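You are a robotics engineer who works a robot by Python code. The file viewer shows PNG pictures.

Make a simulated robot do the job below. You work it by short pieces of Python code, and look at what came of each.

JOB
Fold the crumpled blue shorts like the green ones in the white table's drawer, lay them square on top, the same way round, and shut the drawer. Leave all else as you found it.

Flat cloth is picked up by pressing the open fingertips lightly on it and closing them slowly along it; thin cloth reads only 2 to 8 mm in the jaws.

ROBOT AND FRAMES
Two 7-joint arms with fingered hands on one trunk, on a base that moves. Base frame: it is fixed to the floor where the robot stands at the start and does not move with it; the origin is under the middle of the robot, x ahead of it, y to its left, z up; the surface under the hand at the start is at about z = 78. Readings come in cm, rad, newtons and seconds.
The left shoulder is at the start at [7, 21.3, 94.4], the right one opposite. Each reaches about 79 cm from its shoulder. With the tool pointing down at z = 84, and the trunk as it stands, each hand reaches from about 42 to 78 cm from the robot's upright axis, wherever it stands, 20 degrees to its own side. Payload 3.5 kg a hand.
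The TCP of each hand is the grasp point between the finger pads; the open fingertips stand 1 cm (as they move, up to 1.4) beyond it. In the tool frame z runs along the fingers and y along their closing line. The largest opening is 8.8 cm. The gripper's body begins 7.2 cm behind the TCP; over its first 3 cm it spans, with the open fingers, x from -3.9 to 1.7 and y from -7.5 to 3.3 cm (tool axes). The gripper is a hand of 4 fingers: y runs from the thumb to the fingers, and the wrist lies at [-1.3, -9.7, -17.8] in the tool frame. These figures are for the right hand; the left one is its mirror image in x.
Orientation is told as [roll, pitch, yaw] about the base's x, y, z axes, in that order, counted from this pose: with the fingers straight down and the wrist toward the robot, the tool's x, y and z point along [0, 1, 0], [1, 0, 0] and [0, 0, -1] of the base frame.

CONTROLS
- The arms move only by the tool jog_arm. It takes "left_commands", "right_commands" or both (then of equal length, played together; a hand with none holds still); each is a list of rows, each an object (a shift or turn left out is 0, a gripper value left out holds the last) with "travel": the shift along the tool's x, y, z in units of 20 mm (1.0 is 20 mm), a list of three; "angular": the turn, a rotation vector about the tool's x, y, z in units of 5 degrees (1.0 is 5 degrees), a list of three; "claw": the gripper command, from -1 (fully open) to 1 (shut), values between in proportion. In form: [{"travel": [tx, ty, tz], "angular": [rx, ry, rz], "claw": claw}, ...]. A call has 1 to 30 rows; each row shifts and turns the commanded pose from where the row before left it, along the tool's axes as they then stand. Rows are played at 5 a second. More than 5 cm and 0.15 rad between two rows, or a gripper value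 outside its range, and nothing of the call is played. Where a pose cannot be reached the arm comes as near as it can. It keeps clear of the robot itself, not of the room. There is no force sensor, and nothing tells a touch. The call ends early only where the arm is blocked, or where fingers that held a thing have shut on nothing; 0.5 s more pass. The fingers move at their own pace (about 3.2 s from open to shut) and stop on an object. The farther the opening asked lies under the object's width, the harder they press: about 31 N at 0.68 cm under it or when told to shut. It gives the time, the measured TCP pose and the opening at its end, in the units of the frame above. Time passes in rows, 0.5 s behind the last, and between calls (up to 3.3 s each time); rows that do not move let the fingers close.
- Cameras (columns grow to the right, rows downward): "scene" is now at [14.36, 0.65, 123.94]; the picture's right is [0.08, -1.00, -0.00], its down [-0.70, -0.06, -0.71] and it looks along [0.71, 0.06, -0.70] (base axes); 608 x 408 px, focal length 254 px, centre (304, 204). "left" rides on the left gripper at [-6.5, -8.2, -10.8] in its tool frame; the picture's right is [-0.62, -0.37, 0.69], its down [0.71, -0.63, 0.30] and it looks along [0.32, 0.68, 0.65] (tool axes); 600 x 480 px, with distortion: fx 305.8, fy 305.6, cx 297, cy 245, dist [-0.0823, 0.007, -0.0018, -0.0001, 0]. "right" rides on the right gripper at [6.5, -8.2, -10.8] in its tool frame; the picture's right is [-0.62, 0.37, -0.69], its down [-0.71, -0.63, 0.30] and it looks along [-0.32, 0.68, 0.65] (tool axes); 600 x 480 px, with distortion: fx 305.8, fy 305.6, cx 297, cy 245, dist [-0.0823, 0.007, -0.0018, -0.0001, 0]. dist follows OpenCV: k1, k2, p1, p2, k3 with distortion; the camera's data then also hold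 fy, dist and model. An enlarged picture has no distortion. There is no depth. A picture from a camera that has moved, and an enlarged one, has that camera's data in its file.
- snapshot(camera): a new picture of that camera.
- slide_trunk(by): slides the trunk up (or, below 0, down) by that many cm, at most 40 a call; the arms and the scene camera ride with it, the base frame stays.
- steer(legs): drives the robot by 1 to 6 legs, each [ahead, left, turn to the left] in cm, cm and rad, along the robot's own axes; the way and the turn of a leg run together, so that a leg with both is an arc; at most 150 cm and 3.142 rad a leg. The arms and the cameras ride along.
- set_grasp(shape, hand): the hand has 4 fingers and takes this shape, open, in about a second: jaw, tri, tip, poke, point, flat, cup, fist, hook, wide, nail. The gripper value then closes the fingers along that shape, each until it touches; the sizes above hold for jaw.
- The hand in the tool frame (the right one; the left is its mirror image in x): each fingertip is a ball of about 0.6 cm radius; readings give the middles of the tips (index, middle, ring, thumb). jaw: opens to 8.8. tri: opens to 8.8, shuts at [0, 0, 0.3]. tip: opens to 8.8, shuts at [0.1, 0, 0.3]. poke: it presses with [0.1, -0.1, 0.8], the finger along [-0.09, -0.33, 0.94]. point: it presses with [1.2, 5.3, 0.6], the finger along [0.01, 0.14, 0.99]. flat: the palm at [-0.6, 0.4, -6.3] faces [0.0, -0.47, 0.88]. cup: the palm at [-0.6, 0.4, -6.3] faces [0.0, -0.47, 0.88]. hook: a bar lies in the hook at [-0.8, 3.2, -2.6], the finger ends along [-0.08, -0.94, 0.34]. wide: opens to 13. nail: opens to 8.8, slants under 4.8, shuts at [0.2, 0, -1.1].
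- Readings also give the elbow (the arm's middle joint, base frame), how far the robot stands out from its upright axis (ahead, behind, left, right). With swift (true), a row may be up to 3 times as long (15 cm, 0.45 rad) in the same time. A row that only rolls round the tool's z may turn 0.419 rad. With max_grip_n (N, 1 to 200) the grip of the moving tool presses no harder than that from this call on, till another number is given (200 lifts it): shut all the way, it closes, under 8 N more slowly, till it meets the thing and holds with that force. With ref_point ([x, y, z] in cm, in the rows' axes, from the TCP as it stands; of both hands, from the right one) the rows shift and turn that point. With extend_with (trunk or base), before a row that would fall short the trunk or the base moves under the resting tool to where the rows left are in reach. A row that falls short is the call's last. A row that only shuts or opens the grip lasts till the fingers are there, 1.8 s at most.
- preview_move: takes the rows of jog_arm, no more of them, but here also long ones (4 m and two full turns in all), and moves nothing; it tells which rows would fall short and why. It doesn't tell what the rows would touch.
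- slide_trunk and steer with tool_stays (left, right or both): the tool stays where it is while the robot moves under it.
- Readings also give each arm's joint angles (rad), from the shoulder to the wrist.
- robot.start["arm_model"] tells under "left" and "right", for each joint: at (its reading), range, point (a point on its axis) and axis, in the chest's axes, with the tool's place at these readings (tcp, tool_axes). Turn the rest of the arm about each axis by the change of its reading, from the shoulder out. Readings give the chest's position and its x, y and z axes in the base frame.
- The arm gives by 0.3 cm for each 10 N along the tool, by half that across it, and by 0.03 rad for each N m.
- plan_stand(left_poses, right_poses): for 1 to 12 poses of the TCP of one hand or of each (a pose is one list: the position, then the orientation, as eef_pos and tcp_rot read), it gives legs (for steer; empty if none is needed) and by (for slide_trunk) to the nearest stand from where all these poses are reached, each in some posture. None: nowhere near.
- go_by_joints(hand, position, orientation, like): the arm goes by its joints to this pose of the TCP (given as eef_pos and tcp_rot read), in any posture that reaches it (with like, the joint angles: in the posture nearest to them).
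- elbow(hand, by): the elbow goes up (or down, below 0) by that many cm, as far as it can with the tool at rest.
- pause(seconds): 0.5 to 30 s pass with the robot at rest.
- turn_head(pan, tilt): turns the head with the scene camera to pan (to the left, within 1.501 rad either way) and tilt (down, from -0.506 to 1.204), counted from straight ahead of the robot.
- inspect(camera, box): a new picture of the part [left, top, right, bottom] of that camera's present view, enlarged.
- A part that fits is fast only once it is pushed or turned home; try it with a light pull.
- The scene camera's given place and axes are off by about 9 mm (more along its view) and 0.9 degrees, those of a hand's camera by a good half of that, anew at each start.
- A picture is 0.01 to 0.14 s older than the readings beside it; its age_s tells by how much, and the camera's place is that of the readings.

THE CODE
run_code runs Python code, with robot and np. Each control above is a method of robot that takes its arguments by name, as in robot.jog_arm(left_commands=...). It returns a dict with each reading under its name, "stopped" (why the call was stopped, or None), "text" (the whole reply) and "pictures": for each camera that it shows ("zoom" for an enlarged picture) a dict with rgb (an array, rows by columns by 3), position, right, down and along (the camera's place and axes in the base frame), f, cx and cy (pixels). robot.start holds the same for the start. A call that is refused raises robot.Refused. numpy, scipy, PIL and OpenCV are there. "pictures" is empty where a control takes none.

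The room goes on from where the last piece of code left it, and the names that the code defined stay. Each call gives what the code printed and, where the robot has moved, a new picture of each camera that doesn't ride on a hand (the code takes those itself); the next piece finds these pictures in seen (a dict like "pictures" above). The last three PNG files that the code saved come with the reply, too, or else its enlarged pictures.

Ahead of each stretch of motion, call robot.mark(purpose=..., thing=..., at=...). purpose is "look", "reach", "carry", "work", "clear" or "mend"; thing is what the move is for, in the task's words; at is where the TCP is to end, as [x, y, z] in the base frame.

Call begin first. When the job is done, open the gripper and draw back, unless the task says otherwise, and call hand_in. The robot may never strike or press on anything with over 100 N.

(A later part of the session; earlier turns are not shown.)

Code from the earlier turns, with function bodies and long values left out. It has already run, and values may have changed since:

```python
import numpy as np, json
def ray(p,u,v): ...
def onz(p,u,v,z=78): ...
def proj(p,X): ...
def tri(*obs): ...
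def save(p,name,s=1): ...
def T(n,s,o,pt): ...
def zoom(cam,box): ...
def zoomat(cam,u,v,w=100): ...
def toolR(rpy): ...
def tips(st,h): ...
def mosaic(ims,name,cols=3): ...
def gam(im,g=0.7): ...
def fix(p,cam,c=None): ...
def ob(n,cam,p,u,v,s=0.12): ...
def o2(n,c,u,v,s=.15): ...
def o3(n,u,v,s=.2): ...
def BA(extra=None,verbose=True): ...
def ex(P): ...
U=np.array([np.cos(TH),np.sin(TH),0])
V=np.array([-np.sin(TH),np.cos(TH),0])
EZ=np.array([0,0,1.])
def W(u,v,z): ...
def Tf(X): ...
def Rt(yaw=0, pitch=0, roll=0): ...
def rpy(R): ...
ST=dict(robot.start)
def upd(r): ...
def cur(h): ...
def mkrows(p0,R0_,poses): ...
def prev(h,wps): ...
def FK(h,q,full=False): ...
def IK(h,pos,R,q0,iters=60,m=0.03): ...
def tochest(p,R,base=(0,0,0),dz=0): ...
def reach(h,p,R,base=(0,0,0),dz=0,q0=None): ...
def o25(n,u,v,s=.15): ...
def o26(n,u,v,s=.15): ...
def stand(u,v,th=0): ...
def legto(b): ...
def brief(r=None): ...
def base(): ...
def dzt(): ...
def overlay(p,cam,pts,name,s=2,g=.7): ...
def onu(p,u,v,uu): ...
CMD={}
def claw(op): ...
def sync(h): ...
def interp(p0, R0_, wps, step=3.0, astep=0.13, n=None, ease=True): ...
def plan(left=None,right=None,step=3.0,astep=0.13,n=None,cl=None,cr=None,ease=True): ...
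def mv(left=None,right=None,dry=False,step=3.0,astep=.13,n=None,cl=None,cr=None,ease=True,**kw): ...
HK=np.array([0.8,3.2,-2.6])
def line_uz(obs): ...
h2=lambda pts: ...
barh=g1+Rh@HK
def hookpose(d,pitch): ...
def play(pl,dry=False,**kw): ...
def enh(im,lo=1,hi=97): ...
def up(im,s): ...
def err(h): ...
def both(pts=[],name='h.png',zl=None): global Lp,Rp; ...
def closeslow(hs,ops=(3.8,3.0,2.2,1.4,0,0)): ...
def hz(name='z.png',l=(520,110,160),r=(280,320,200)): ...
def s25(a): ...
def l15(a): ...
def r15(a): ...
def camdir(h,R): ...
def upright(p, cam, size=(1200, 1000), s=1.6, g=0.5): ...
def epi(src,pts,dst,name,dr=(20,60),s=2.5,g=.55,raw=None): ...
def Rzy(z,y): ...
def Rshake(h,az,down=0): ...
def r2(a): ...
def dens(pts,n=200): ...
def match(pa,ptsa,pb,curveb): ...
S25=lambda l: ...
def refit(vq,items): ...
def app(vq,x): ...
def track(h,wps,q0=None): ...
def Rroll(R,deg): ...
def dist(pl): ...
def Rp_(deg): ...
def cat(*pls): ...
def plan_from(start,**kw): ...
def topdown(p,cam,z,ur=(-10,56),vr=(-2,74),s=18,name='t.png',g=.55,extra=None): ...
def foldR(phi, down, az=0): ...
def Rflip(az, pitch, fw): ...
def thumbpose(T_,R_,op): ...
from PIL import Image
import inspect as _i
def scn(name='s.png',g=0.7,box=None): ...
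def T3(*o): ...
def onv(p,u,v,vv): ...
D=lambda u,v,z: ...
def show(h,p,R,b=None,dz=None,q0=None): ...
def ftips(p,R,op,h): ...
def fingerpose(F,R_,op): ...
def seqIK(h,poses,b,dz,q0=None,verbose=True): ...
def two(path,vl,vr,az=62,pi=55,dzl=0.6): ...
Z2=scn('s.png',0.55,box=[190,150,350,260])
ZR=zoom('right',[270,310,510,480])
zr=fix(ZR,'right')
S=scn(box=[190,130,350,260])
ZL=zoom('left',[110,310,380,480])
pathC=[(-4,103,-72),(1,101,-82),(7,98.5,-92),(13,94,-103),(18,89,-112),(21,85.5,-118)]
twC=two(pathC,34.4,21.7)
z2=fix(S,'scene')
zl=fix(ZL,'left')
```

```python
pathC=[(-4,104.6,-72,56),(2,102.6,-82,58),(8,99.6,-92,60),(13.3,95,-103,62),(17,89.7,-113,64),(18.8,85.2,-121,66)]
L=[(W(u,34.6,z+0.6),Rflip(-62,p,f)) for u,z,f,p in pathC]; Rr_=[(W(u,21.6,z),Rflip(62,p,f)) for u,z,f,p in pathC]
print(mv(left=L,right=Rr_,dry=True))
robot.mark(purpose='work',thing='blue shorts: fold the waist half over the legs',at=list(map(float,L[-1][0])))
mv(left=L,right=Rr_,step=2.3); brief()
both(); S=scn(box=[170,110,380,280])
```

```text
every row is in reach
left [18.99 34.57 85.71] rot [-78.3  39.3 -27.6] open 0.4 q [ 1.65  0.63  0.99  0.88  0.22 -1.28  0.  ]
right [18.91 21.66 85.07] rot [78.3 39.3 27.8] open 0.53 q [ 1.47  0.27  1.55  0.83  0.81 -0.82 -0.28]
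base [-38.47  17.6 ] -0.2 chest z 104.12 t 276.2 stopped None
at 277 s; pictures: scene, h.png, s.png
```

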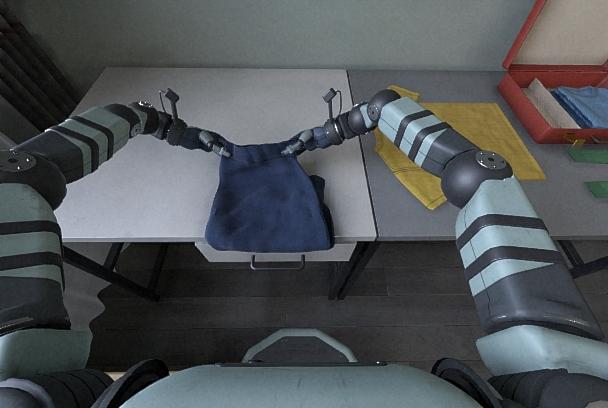

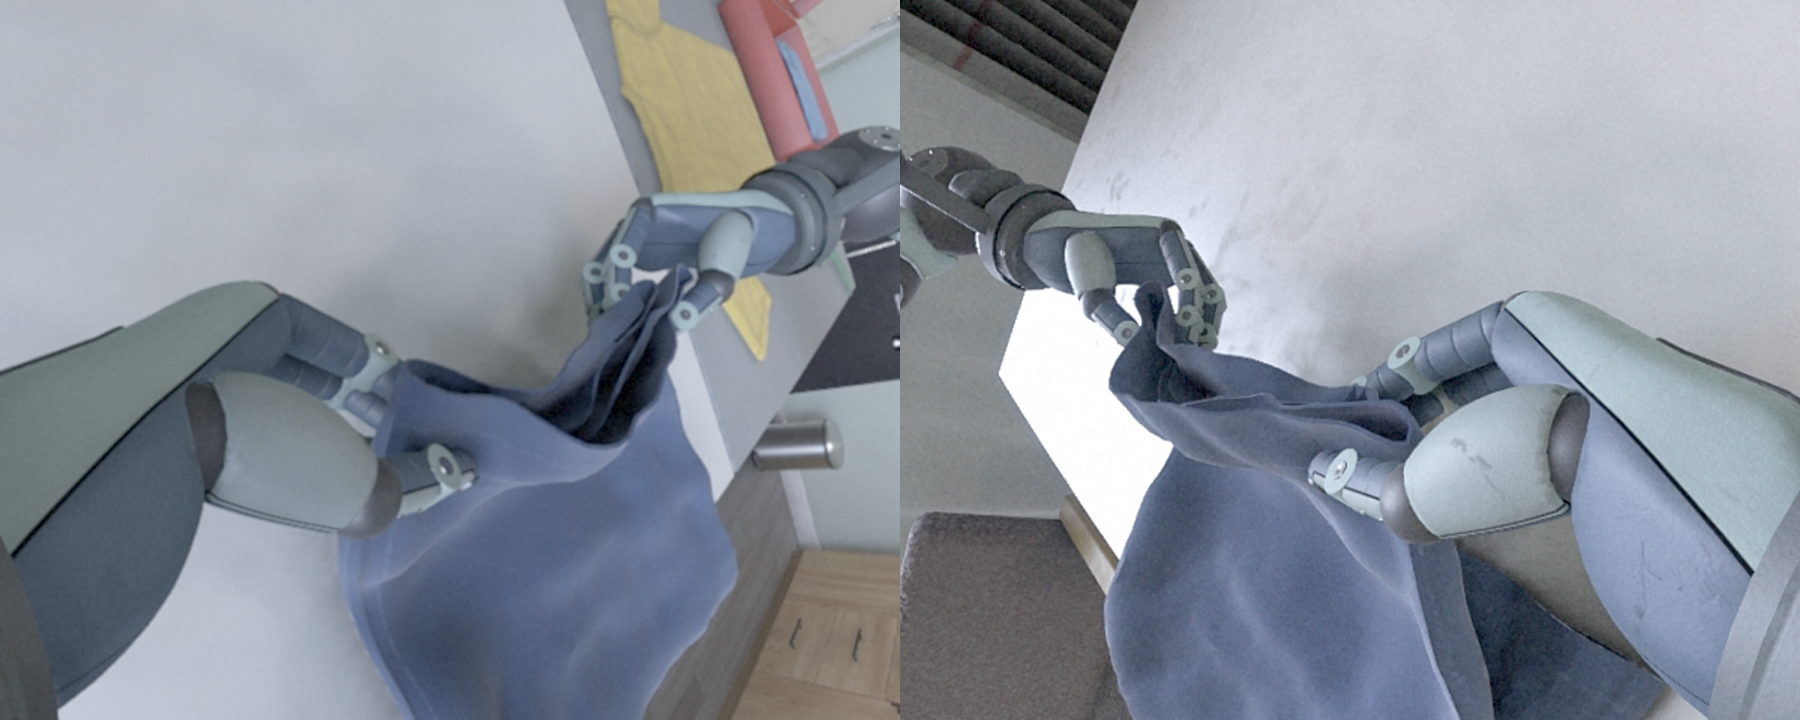

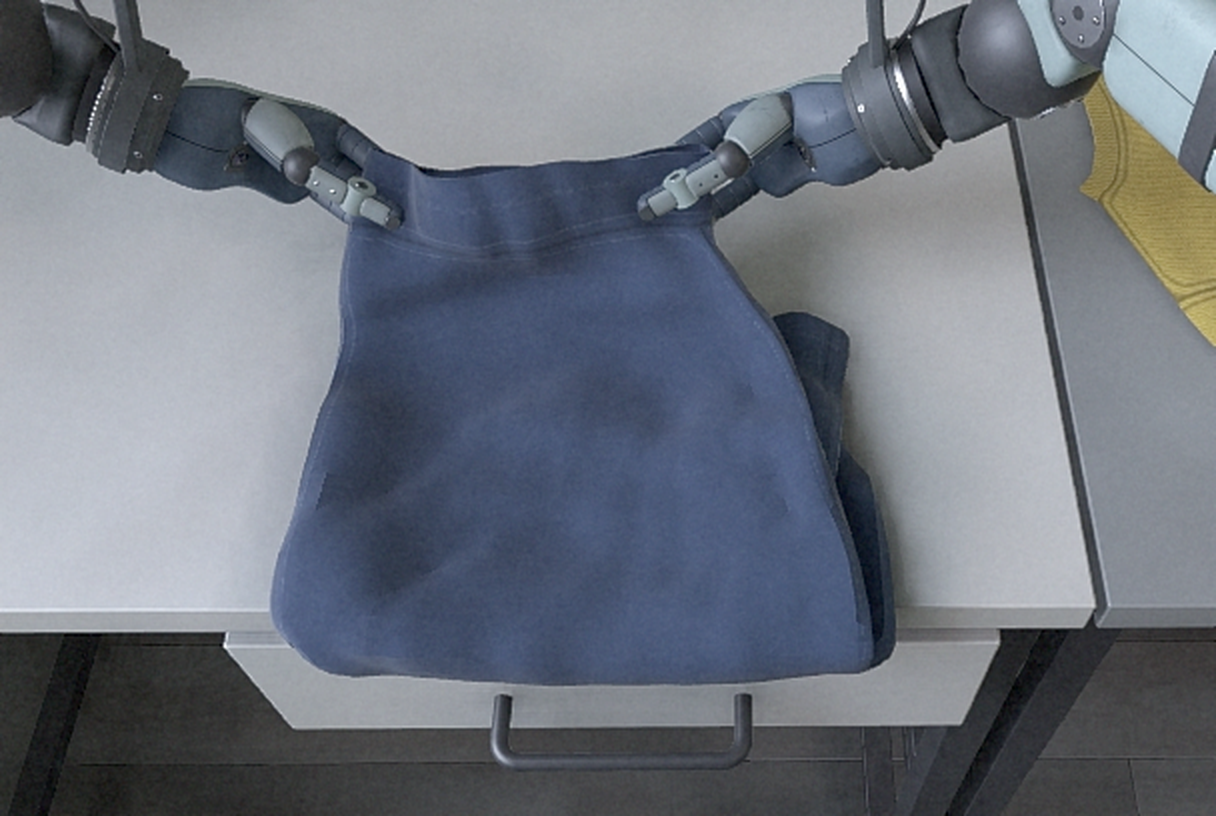

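```python
pL,RL_=CMD['left'];pR,RR_=CMD['right']
RL4=Rflip(-62,66,-125);RR4=Rflip(62,66,-125)
robot.mark(purpose='clear',thing='blue shorts',at=list(map(float,W(17,45,90))))
def rel(p,R,sg):
    return [(p+D(0.3,0.1*sg,-0.6),R,1.0),(p+D(0.5,0.2*sg,-1.2),R,claw(1.8)),(p+D(0.6,0.4*sg,-1.3),R,claw(3.0)),(p+D(0.7,1.2*sg,-1.2),R,claw(3.8)),(p+D(0.8,3*sg,-1.1),R,claw(4.0)),(p+D(0.8,5*sg,-0.8),R,claw(4.0)),(p+D(0.5,7*sg,0),R,claw(4.0))]
pl={'left':rel(pL,RL4,1),'right':rel(pR,RR4,-1)}
print(play(pl,dry=True))
play(pl); brief()
both(); S=scn(box=[170,110,380,280])
```

```text
every row is in reach
left [19.66 41.69 85.7 ] rot [-80.6  42.8 -29.1] open 3.99 q [ 1.51  0.52  0.95  0.38  0.13 -1.67  0.06]
right [19.43 14.59 85.13] rot [80.9 42.9 29.5] open 3.99 q [ 1.52  0.33  1.42  0.72  0.87 -1.05 -0.34]
base [-38.47  17.61] -0.2 chest z 104.03 t 279.0 stopped None
at 279 s; pictures: scene, h.png, s.png
```

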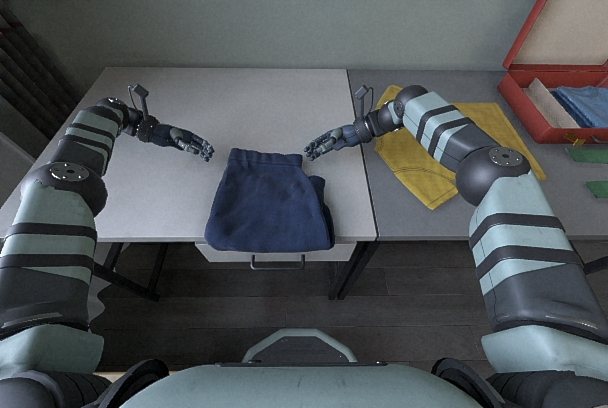

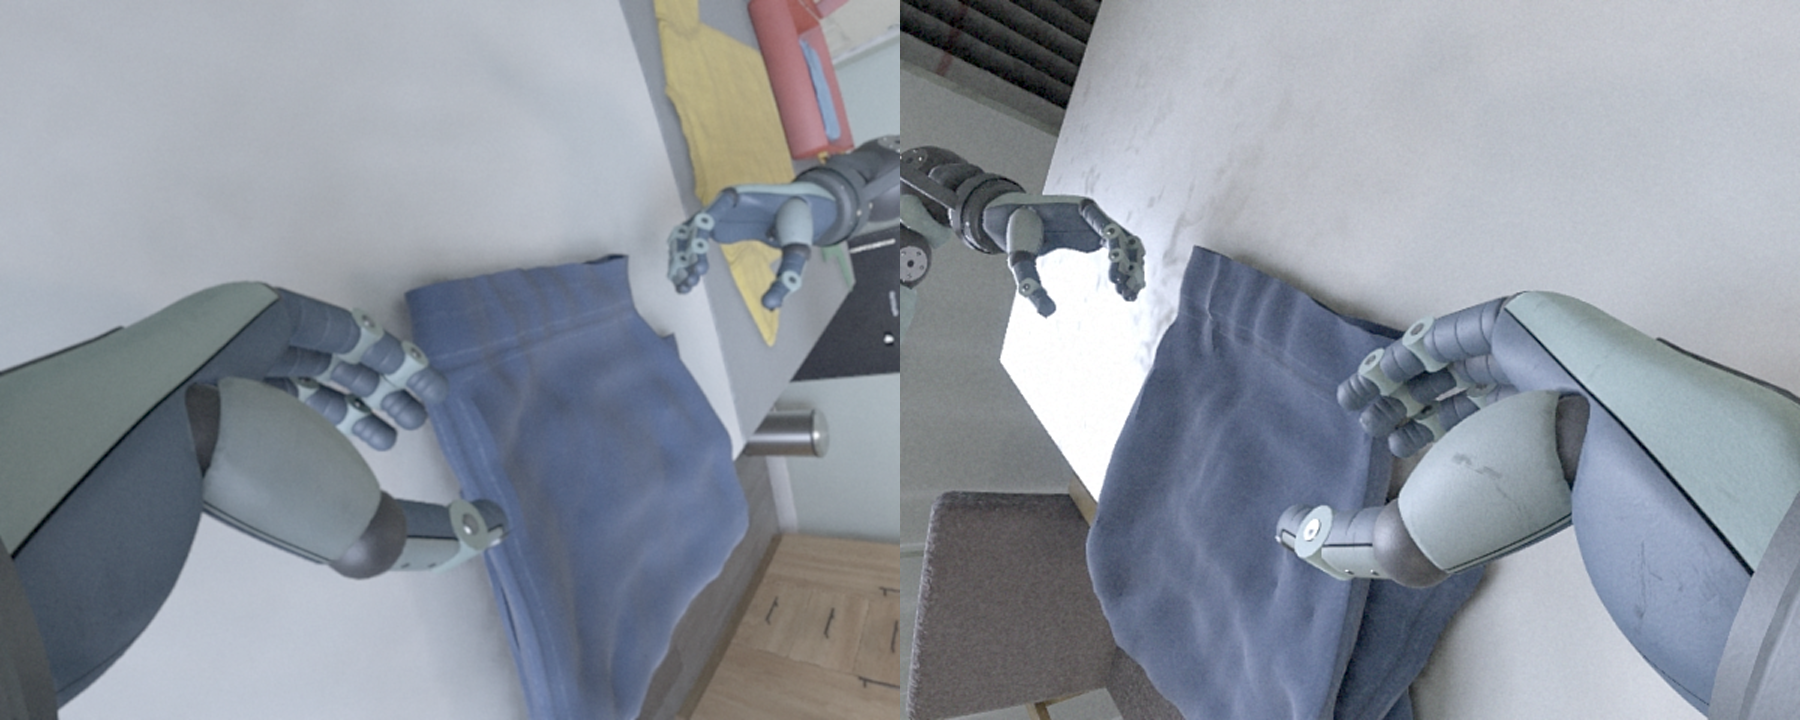

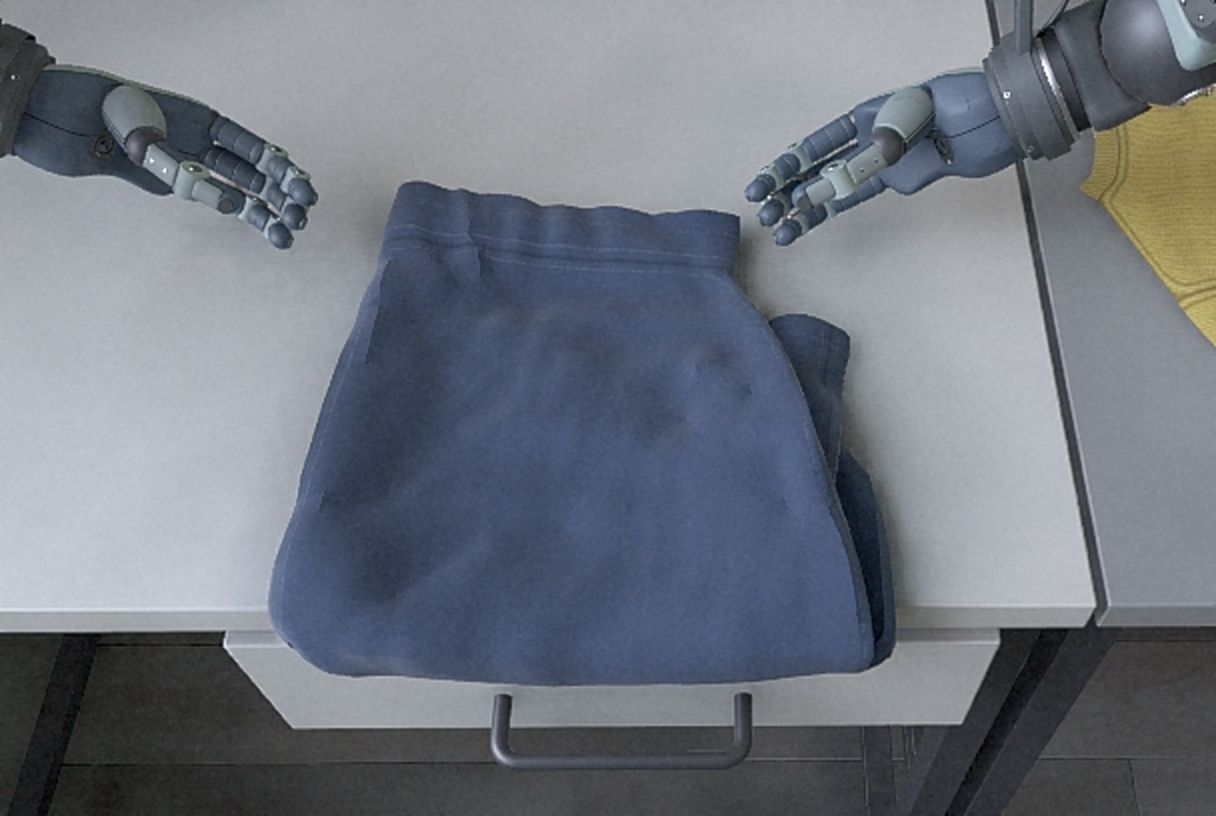

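```python
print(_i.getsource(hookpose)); print(Tf(barh), HK)
Sz=zoom('scene',[170,110,380,280]); ZS1=Sz
topdown(Sz,'scene',81,ur=(-10,30),vr=(2,46),s=20)
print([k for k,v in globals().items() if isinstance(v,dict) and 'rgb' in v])
def hk(d,pitch,az=0,v=23.5):
    R=Rt(az,pitch); return W(-3.7-d,v,68.9)-R@np.array(HK),R
for bu,cz in[(-68,104),(-68,110),(-72,104),(-72,108),(-75,104)]:
    print('---',bu,cz)
    q=[1.3,0.8,0.8,1.5,-0.8,-0.3,-2.2]
    for d,pt in[(0,48),(14,46),(22,42),(28,38),(32,35),(35,33)]:
        q,e=reach('left',*hk(d,pt),stand(bu,17.6),cz-94.37,q); print(d,q.round(2),round(e,1))
```

```text
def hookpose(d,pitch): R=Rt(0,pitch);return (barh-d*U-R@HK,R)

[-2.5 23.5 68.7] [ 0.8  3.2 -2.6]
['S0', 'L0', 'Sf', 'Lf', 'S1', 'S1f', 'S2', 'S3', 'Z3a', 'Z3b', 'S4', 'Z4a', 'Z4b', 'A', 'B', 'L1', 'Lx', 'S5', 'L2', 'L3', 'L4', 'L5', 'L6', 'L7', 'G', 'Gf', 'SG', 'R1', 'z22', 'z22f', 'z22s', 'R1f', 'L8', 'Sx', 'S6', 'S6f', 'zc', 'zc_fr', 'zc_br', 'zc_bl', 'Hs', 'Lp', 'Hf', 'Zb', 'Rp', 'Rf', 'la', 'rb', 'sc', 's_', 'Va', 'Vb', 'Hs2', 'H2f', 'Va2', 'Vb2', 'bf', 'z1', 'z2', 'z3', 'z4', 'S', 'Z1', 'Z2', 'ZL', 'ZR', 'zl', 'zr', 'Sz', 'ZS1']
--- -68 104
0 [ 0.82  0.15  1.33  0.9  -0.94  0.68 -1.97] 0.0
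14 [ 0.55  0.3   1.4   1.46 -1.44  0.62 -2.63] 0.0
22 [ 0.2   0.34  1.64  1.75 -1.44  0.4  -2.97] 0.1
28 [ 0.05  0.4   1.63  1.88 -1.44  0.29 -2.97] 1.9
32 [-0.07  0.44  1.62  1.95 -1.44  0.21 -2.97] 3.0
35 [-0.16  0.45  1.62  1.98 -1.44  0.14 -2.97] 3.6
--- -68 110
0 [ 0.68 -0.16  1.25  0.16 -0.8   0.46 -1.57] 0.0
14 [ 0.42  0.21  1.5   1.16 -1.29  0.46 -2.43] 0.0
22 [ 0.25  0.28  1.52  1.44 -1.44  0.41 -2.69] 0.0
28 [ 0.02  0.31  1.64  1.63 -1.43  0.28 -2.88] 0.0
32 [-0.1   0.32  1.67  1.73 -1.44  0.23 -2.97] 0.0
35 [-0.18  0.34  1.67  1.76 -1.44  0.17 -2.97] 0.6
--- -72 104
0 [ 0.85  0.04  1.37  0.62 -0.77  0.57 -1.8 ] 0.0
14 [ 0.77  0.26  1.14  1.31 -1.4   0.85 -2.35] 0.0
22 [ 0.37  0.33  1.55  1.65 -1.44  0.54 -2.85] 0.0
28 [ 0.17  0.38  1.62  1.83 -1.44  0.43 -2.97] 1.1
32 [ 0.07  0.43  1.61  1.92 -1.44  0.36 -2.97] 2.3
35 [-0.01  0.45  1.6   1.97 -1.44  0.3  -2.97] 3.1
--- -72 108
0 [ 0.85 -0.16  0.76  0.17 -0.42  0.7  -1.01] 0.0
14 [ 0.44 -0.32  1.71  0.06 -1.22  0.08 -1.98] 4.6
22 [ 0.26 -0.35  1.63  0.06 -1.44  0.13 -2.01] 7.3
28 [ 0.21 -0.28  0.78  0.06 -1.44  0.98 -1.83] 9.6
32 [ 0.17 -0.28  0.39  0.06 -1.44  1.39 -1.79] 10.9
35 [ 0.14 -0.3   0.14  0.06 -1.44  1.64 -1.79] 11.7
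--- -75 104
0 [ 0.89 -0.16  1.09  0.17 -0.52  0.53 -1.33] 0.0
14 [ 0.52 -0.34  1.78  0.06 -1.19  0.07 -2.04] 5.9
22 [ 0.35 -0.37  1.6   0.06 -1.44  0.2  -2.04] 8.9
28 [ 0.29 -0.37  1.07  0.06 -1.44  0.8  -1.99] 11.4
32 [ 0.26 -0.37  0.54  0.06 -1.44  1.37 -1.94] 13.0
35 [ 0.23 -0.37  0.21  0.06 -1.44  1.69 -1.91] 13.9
at 279 s; pictures: t.png
```

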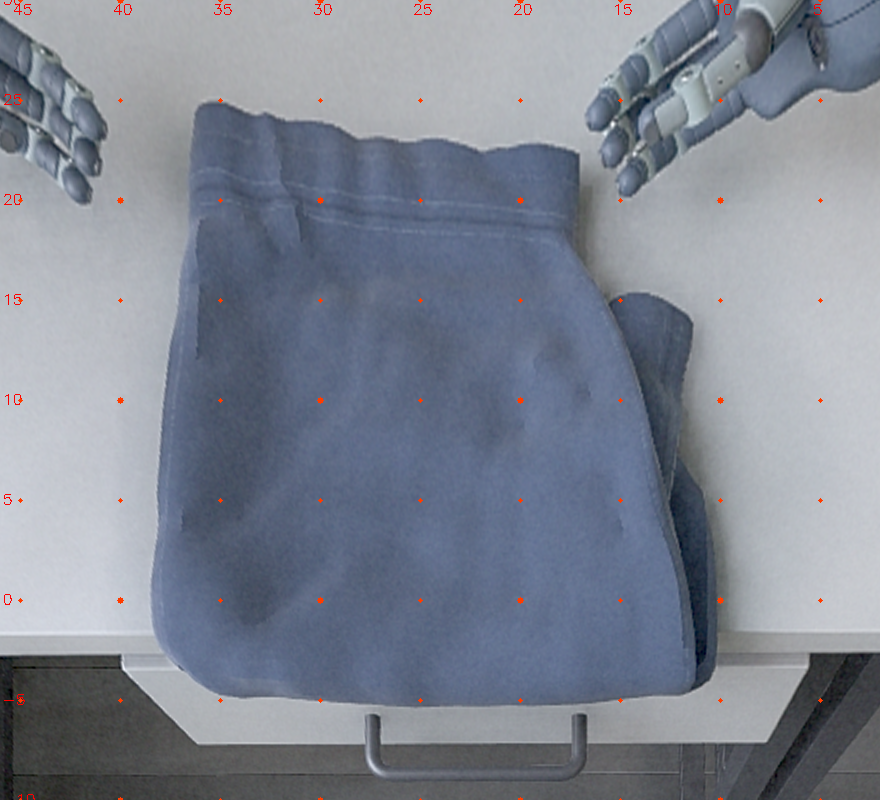

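```python
for bu,cz in[(-70,104),(-71,104),(-73,104),(-70,107),(-69,109)]:
  for bv in (17.6,):
    print('---',bu,bv,cz)
    q=[1.3,0.8,0.8,1.5,-0.8,-0.3,-2.2]
    for d,pt,az in[(0,48,0),(14,43,0),(22,36,-4),(28,32,-8),(32,30,-10),(36,29,-12)]:
        q,e=reach('left',*hk(d,pt,az),stand(bu,bv),cz-94.37,q); print(d,q.round(2),round(e,1))
```

```text
--- -70 17.6 104
0 [ 0.83  0.11  1.35  0.78 -0.86  0.64 -1.89] 0.0
14 [ 0.73  0.29  1.2   1.43 -1.44  0.84 -2.48] 0.0
22 [ 0.39  0.41  1.49  1.82 -1.43  0.65 -2.9 ] 0.0
28 [ 0.29  0.51  1.45  2.01 -1.44  0.58 -2.97] 0.8
32 [ 0.23  0.58  1.39  2.09 -1.44  0.51 -2.97] 1.7
36 [ 0.15  0.63  1.34  2.14 -1.44  0.4  -2.97] 2.4
--- -71 17.6 104
0 [ 0.84  0.08  1.36  0.71 -0.81  0.61 -1.85] 0.0
14 [ 0.78  0.28  1.14  1.4  -1.41  0.9  -2.4 ] 0.0
22 [ 0.46  0.41  1.44  1.79 -1.44  0.69 -2.85] 0.0
28 [ 0.32  0.5   1.45  1.99 -1.44  0.61 -2.97] 0.6
32 [ 0.26  0.57  1.39  2.08 -1.44  0.54 -2.97] 1.5
36 [ 0.19  0.62  1.34  2.14 -1.44  0.44 -2.97] 2.2
--- -73 17.6 104
0 [ 0.85 -0.    1.37  0.52 -0.73  0.53 -1.75] 0.0
14 [ 0.79  0.28  1.19  1.35 -1.29  0.88 -2.32] 0.0
22 [ 0.59  0.41  1.33  1.73 -1.44  0.79 -2.73] 0.0
28 [ 0.38  0.48  1.45  1.96 -1.44  0.67 -2.96] 0.0
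32 [ 0.32  0.55  1.4   2.06 -1.44  0.61 -2.97] 0.9
36 [ 0.25  0.6   1.34  2.13 -1.44  0.51 -2.97] 1.7
--- -70 17.6 107
0 [ 0.76 -0.02  1.36  0.49 -0.82  0.51 -1.78] 0.0
14 [ 0.68  0.26  1.2   1.29 -1.37  0.8  -2.36] 0.0
22 [ 0.45  0.39  1.37  1.68 -1.44  0.67 -2.73] 0.0
28 [ 0.27  0.47  1.44  1.89 -1.43  0.56 -2.92] 0.0
32 [ 0.18  0.52  1.42  1.98 -1.44  0.49 -2.97] 0.5
36 [ 0.1   0.57  1.38  2.03 -1.44  0.39 -2.97] 1.1
--- -69 17.6 109
0 [ 0.71 -0.13  1.33  0.24 -0.8   0.43 -1.66] 0.0
14 [ 0.52  0.25  1.39  1.24 -1.3   0.63 -2.41] 0.0
22 [ 0.42  0.37  1.34  1.6  -1.44  0.64 -2.67] 0.0
28 [ 0.25  0.46  1.41  1.81 -1.43  0.53 -2.86] 0.0
32 [ 0.14  0.49  1.43  1.9  -1.44  0.46 -2.95] 0.0
36 [ 0.05  0.53  1.4   1.96 -1.44  0.36 -2.97] 0.4
at 279 s; pictures: none, as the robot has not moved
```

```python
L=[(W(17,43,91),Rflip(-58,60,-90)),(W(14,38,95),Rflip(-38,50,-40)),(W(13,30,93),Rt(-8,45))]
Rr_=[(W(17,13,91),Rflip(58,60,-90)),(W(13,10,95),Rflip(45,50,-42)),(W(9,6,95),Rt(35,35))]
print(mv(left=L,right=Rr_,dry=True))
robot.mark(purpose='reach',thing="white table's drawer",at=list(map(float,hk(0,48)[0])))
mv(left=L,right=Rr_,step=4,astep=0.145,cl=-1.0,cr=claw(7.5))
r=upd(robot.steer(legs=[legto(stand(-71,17.6))])); sync('left'); sync('right'); brief()
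r=upd(robot.set_grasp(shape='hook',hand='left')); sync('left')
both(); S=scn(box=[200,90,380,210])
```

```text
every row is in reach
left [-19.3   30.04  93.03] rot [  0.3 -45.   -8. ] open 8.29 q [ 2.33  0.56  0.41  2.42 -0.39  1.29 -1.08]
right [-23.2    6.03  94.96] rot [  0.2 -34.8  35.1] open 7.52 q [ 1.64  1.24  1.64  2.41  0.5   0.48 -1.25]
base [-70.79  17.65] -0.0 chest z 104.04 t 286.2 stopped None
at 288 s; pictures: scene, h.png, s.png
```

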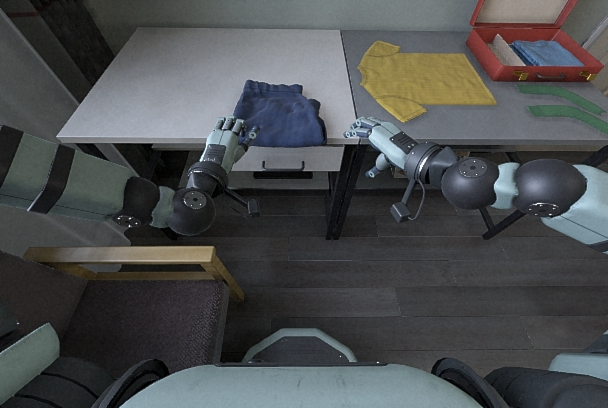

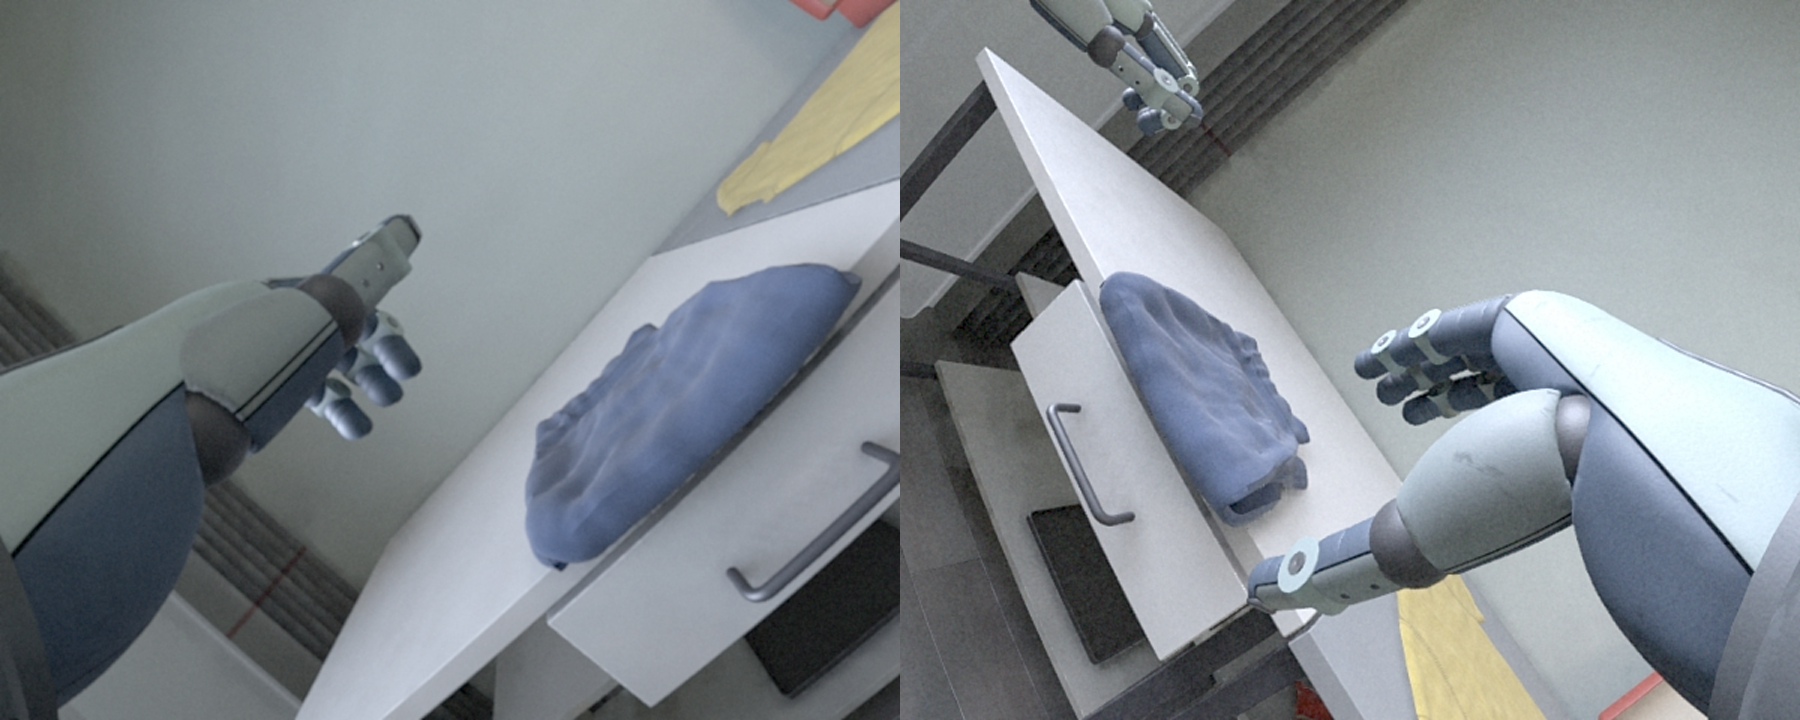

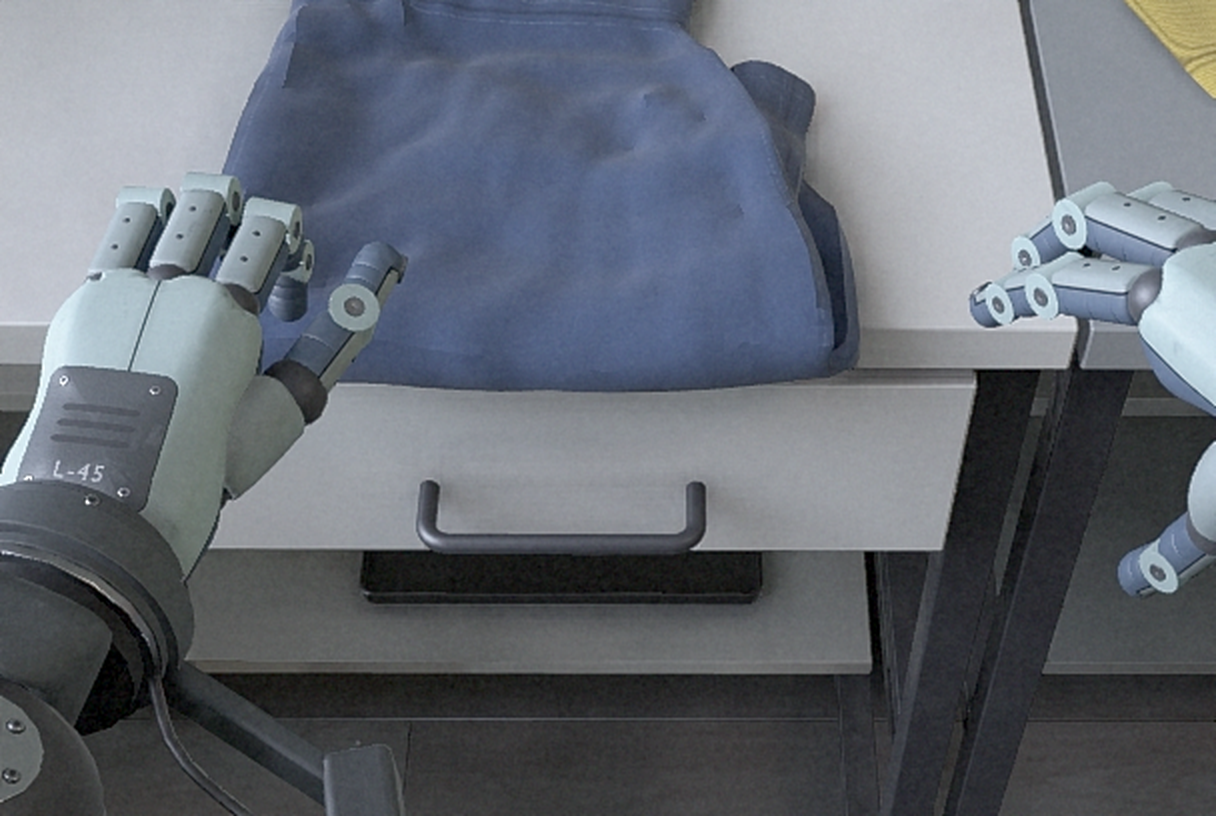

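```python
ZR=zoom('right',[60,160,310,380]); Image.fromarray(gam(ZR['rgb'],0.6)).resize((1200,958),Image.LANCZOS).save('b.png')
ZL=zoom('left',[330,160,600,420]); Image.fromarray(gam(ZL['rgb'],.7)).resize((1200,958)).save('a.png')
```

```text
at 288 s; pictures: b.png, a.png
```

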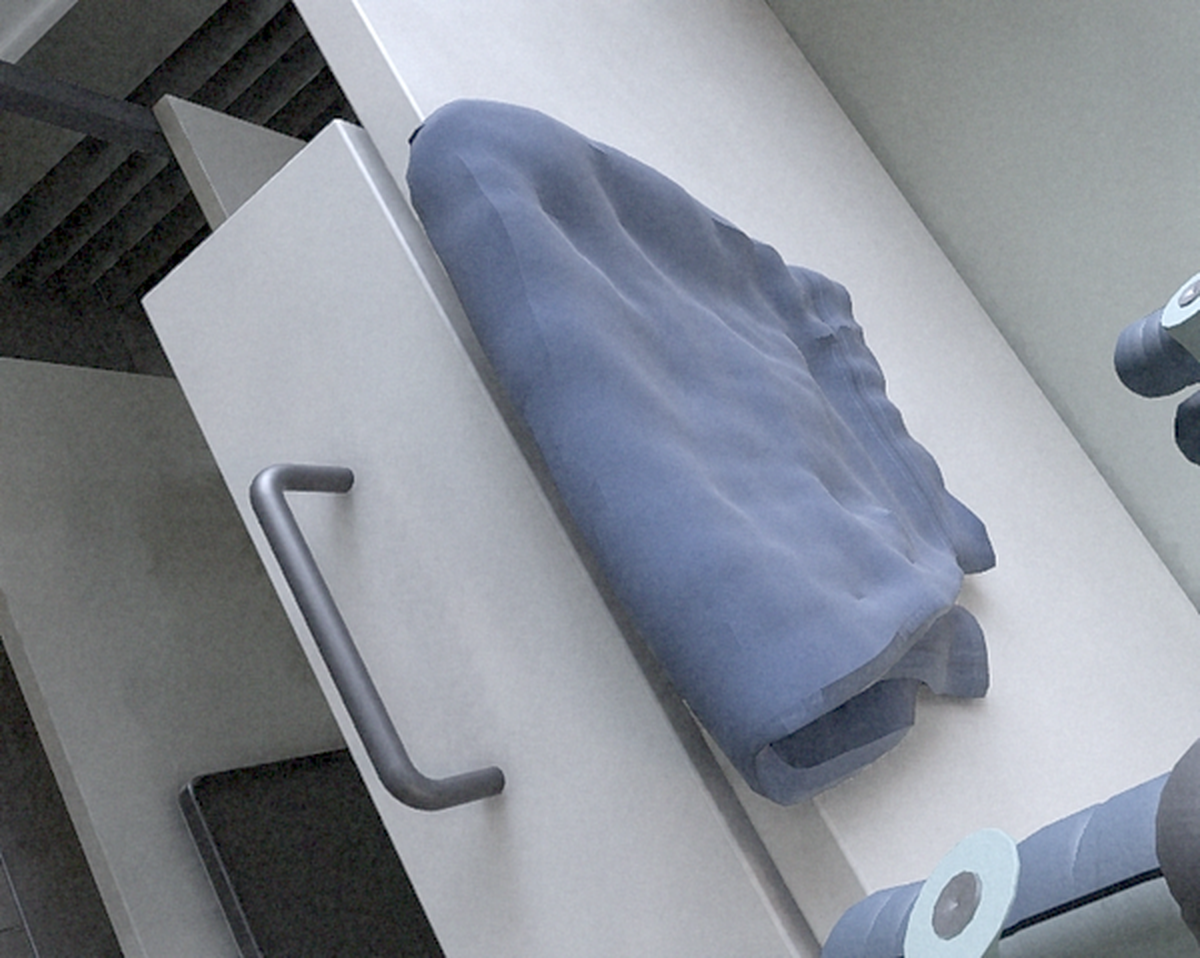

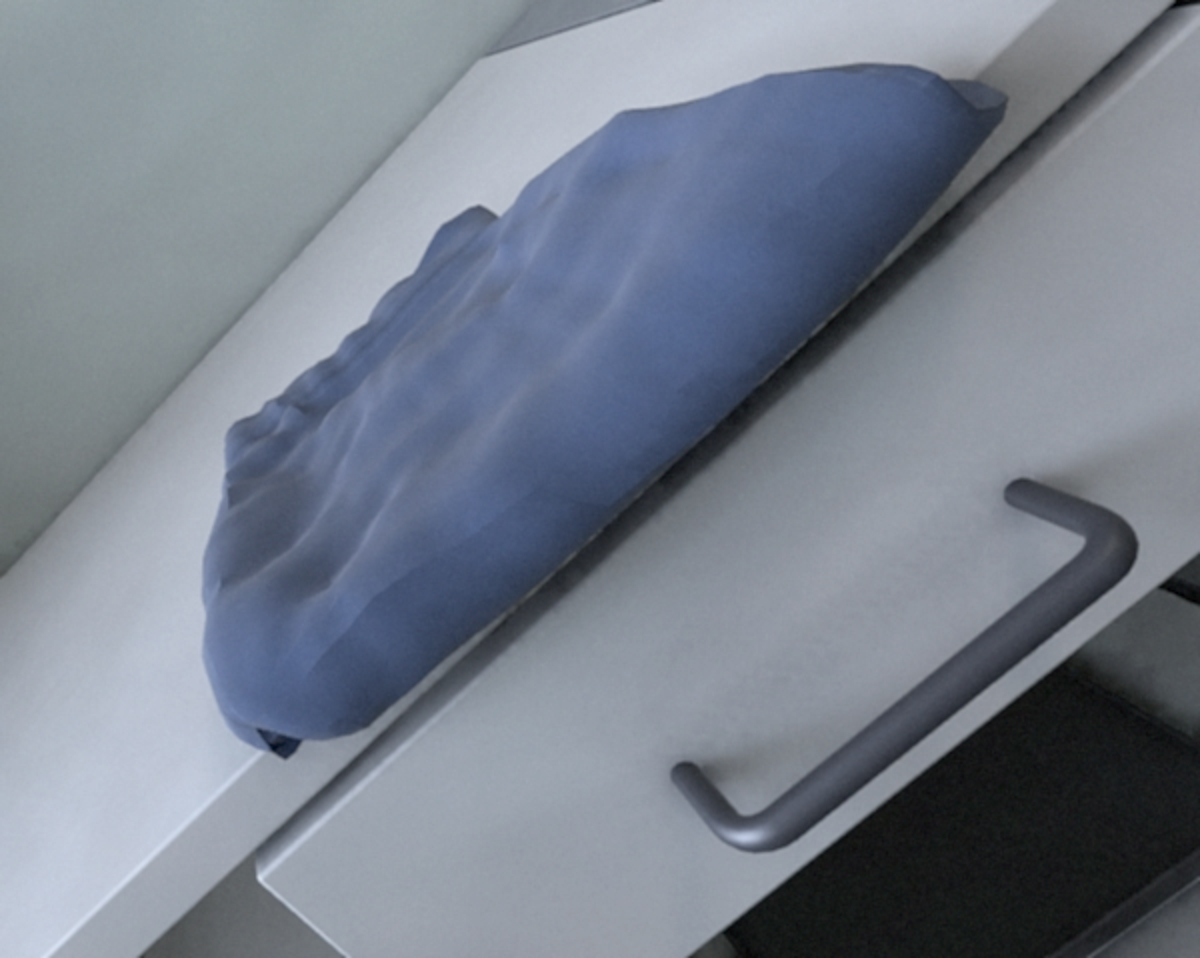

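```python
z2=fix(S,'scene');zl=fix(ZL,'left');zr=fix(ZR,'right')
print('post L',T3((z2,429,487),(zr,347,479)),T3((zl,684,772),(zr,347,479)),T3((zl,684,772),(z2,429,487)))
print('post R',T3((z2,696,489),(zr,497,780)),T3((zl,1018,492),(zr,497,780)))
print('bend L',T3((z2,431,539),(zr,268,484)),T3((zl,753,833),(zr,268,484)))
print('bend R',T3((z2,692,540),(zr,417,790)),T3((zl,1115,540),(zr,417,790)))
print('fold R low',T3((z2,855,364),(zr,785,804)))
print('fold R top',T3((z2,832,348),(zr,765,748)))
print('side top',T3((z2,728,62),(zr,962,578)))
print('C2',T3((zl,478,207),(zr,990,545)))
print('hem',T3((z2,812,88),(zr,985,640)))
print('drawer TL',T3((zl,259,876),(zr,337,121)))
# left-camera-only check of the bar in the left hand's own frame
for px in[(753,833),(1115,540)]: print(Tf(onz(zl,px[0]/2,px[1]/2,68.7)),Tf(onz(zl,px[0]/2,px[1]/2,69.3)))
```

```text
post L (array([-0. , 29.9, 67.3]), array([0.12, 0.12])) (array([-0.7, 29.2, 68.7]), array([0.53, 0.53])) (array([-5.5, 28.7, 73.1]), array([0.1, 0.1]))
post R (array([-0. , 16.7, 67.3]), array([0.13, 0.13])) (array([-0.7, 16.3, 68.8]), array([0.61, 0.61]))
bend L (array([-3.4, 29.6, 67.2]), array([0.07, 0.07])) (array([-4. , 28.8, 68.7]), array([0.52, 0.52]))
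bend R (array([-3.5, 16.9, 67.5]), array([0.08, 0.08])) (array([-4.2, 16.5, 68.9]), array([0.56, 0.56]))
fold R low (array([-1.6,  9.6, 77.3]), array([0.24, 0.24]))
fold R top (array([-2.1, 11. , 78.3]), array([0.16, 0.16]))
side top (array([15.1, 15.3, 80.5]), array([0.03, 0.03]))
C2 (array([21. , 17. , 81.1]), array([0.47, 0.47]))
hem (array([11.8, 11.7, 81.2]), array([0.27, 0.27]))
drawer TL (array([-0.6, 41.9, 75.3]), array([0.49, 0.49]))
[-3.31 28.86 68.7 ] [-4.   28.78 69.3 ]
[-3.08 16.35 68.7 ] [-3.78 16.56 69.3 ]
at 288 s; pictures: none, as the robot has not moved
```

```python
bar=W(-3.7,23.0,68.9)
def hk(d,pitch,az=0,dz=0):
    R=Rt(az,pitch); return bar-d*U+dz*EZ-R@np.array(HK),R
way=[(W(-14,25.5,81),Rt(-3,47)),hk(5,48,0,4.0),hk(2.5,48,0,3.4)]
print(mv(left=way,dry=True))
mv(left=way,step=3.0); brief()
print(Tf(tips(ST,'left')))
ZL=zoom('left',[150,130,520,430]); 
im=overlay(ZL,'left',[bar+V*k for k in(-6.5,-3,0,3,6.5)],'a.png',2,0.7)
ZR=zoom('right',[40,200,260,380]); Image.fromarray(gam(ZR['rgb'],0.6)).resize((1200,958),Image.LANCZOS).save('b.png')
```

```text
every row is in reach
left [-6.45 22.2  68.27] rot [  0.  -48.2   0. ] open 3.99 q [ 1.39  0.05  0.55  1.24 -0.34  1.29 -0.87]
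right [-23.14   5.98  94.9 ] rot [  0.2 -34.7  35.1] open 7.52 q [ 1.64  1.24  1.64  2.41  0.5   0.48 -1.25]
base [-70.81  17.64] -0.0 chest z 104.07 t 291.2 stopped None
[[-5.56 21.45 71.22]
 [-5.06 23.09 71.25]
 [-5.68 24.58 71.04]
 [-6.38 18.02 73.51]]
at 291 s; pictures: scene, a.png, b.png
```

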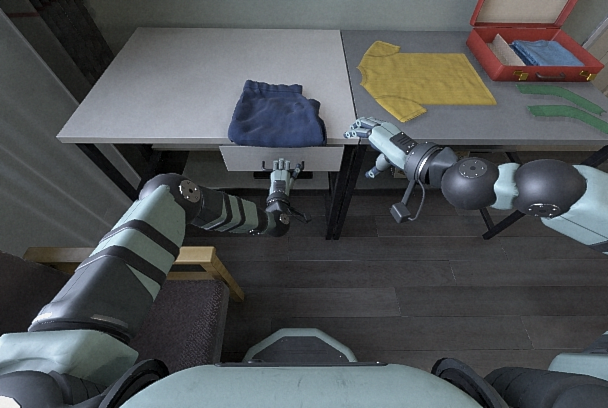

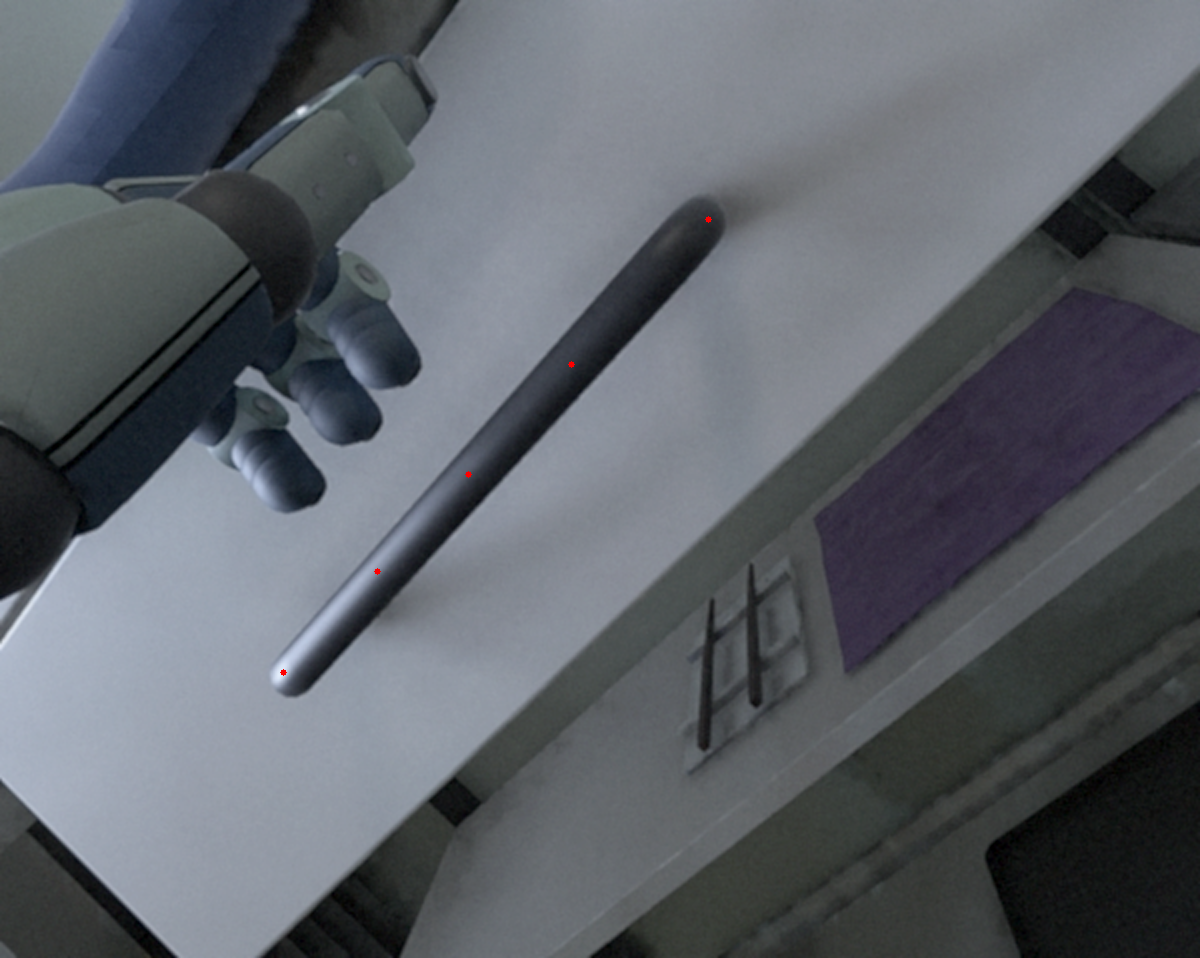

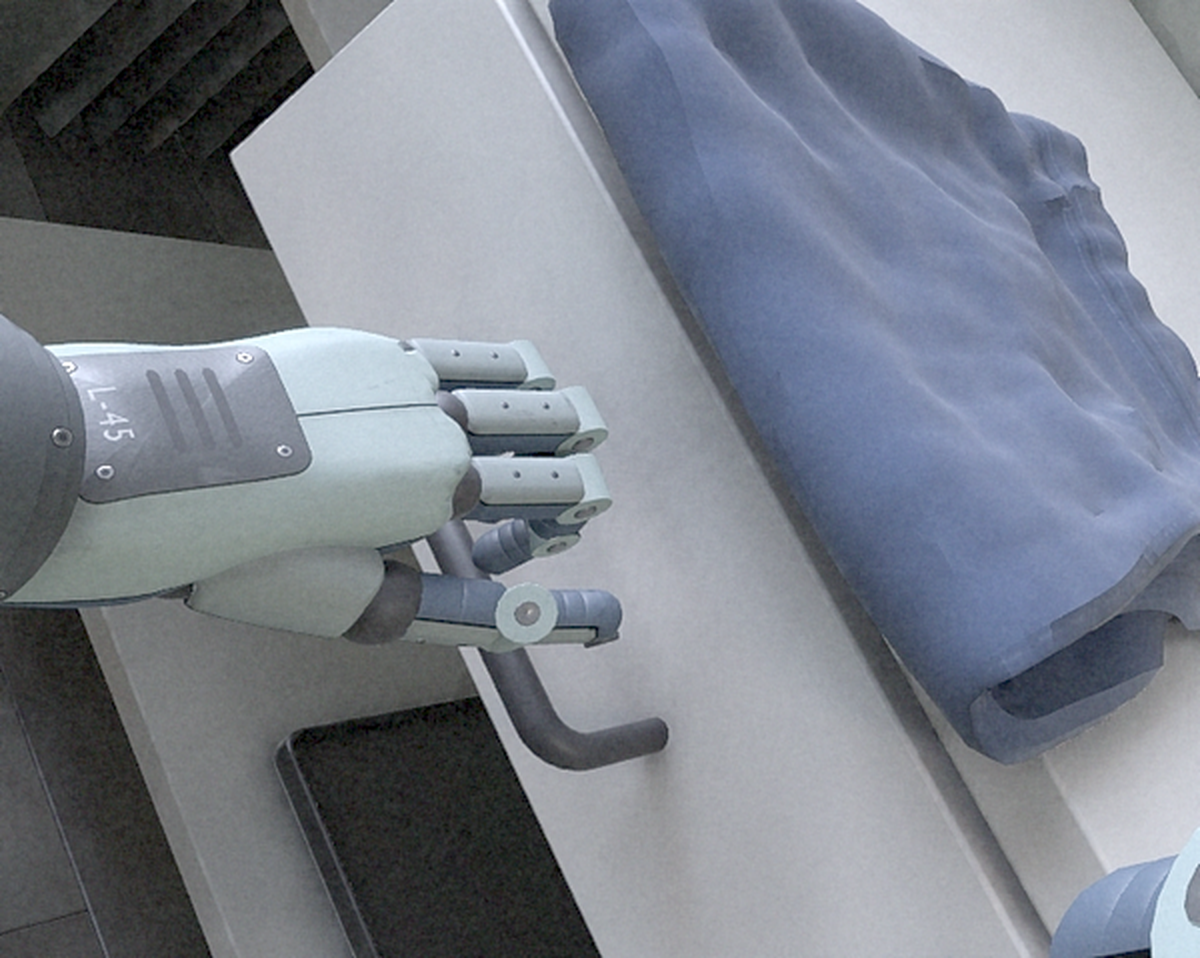

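```python
mv(left=[hk(0.3,48,0,3.2),hk(-0.35,48,0,2.3),hk(-0.3,48,0,0)],step=1.3); print(err('left'))
p,R=CMD['left']
play({'left':[(p,R,1.0),(p,R,1.0)]},max_grip_n=200); brief()
robot.mark(purpose='work',thing="white table's drawer: pull open",at=list(map(float,hk(32,32,-8)[0])))
mv(left=[hk(4,47.5)],step=1.5); print(err('left')); brief()
ZL=zoom('left',[150,130,520,430]); Image.fromarray(gam(ZL['rgb'],.7)).resize((1200,958)).save('a.png')
ZR=zoom('right',[20,180,260,380]); Image.fromarray(gam(ZR['rgb'],0.6)).resize((1200,958),Image.LANCZOS).save('b.png')
print(mv(left=[hk(14,45),hk(22,38,-3),hk(26,35,-5),hk(32,31,-9),hk(35,30,-11)],dry=True))
```

```text
[0.   0.05 0.09]
left [-3.29 22.32 64.81] rot [  0.1 -47.8   0.2] open 1.66 q [ 1.24 -0.01  0.58  0.91 -0.28  1.11 -0.81]
right [-23.07   5.97  94.88] rot [  0.2 -34.7  35.1] open 7.52 q [ 1.64  1.24  1.64  2.42  0.5   0.48 -1.25]
base [-70.8   17.65] -0.0 chest z 104.09 t 294.6 stopped None
[0.26 0.09 0.12]
left [-7.69 22.29 64.9 ] rot [ -0.6 -47.4   0.3] open 0.25 q [ 1.3   0.03  0.52  1.16 -0.41  1.28 -0.89]
right [-23.08   5.96  94.89] rot [  0.2 -34.7  35.1] open 7.52 q [ 1.64  1.24  1.64  2.42  0.5   0.48 -1.25]
base [-70.81  17.64] -0.0 chest z 104.08 t 296.2 stopped None
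left hand would fall short: row 12 (row 12: joint 6 at its end (1 is at the shoulder); short by 0.9 cm and 0.0 rad; the last pose is in reach with the trunk moved by 5.0 cm; with extend_with the robot looks for a place from which the rows are in reach)
at 296 s; pictures: scene, a.png, b.png
```

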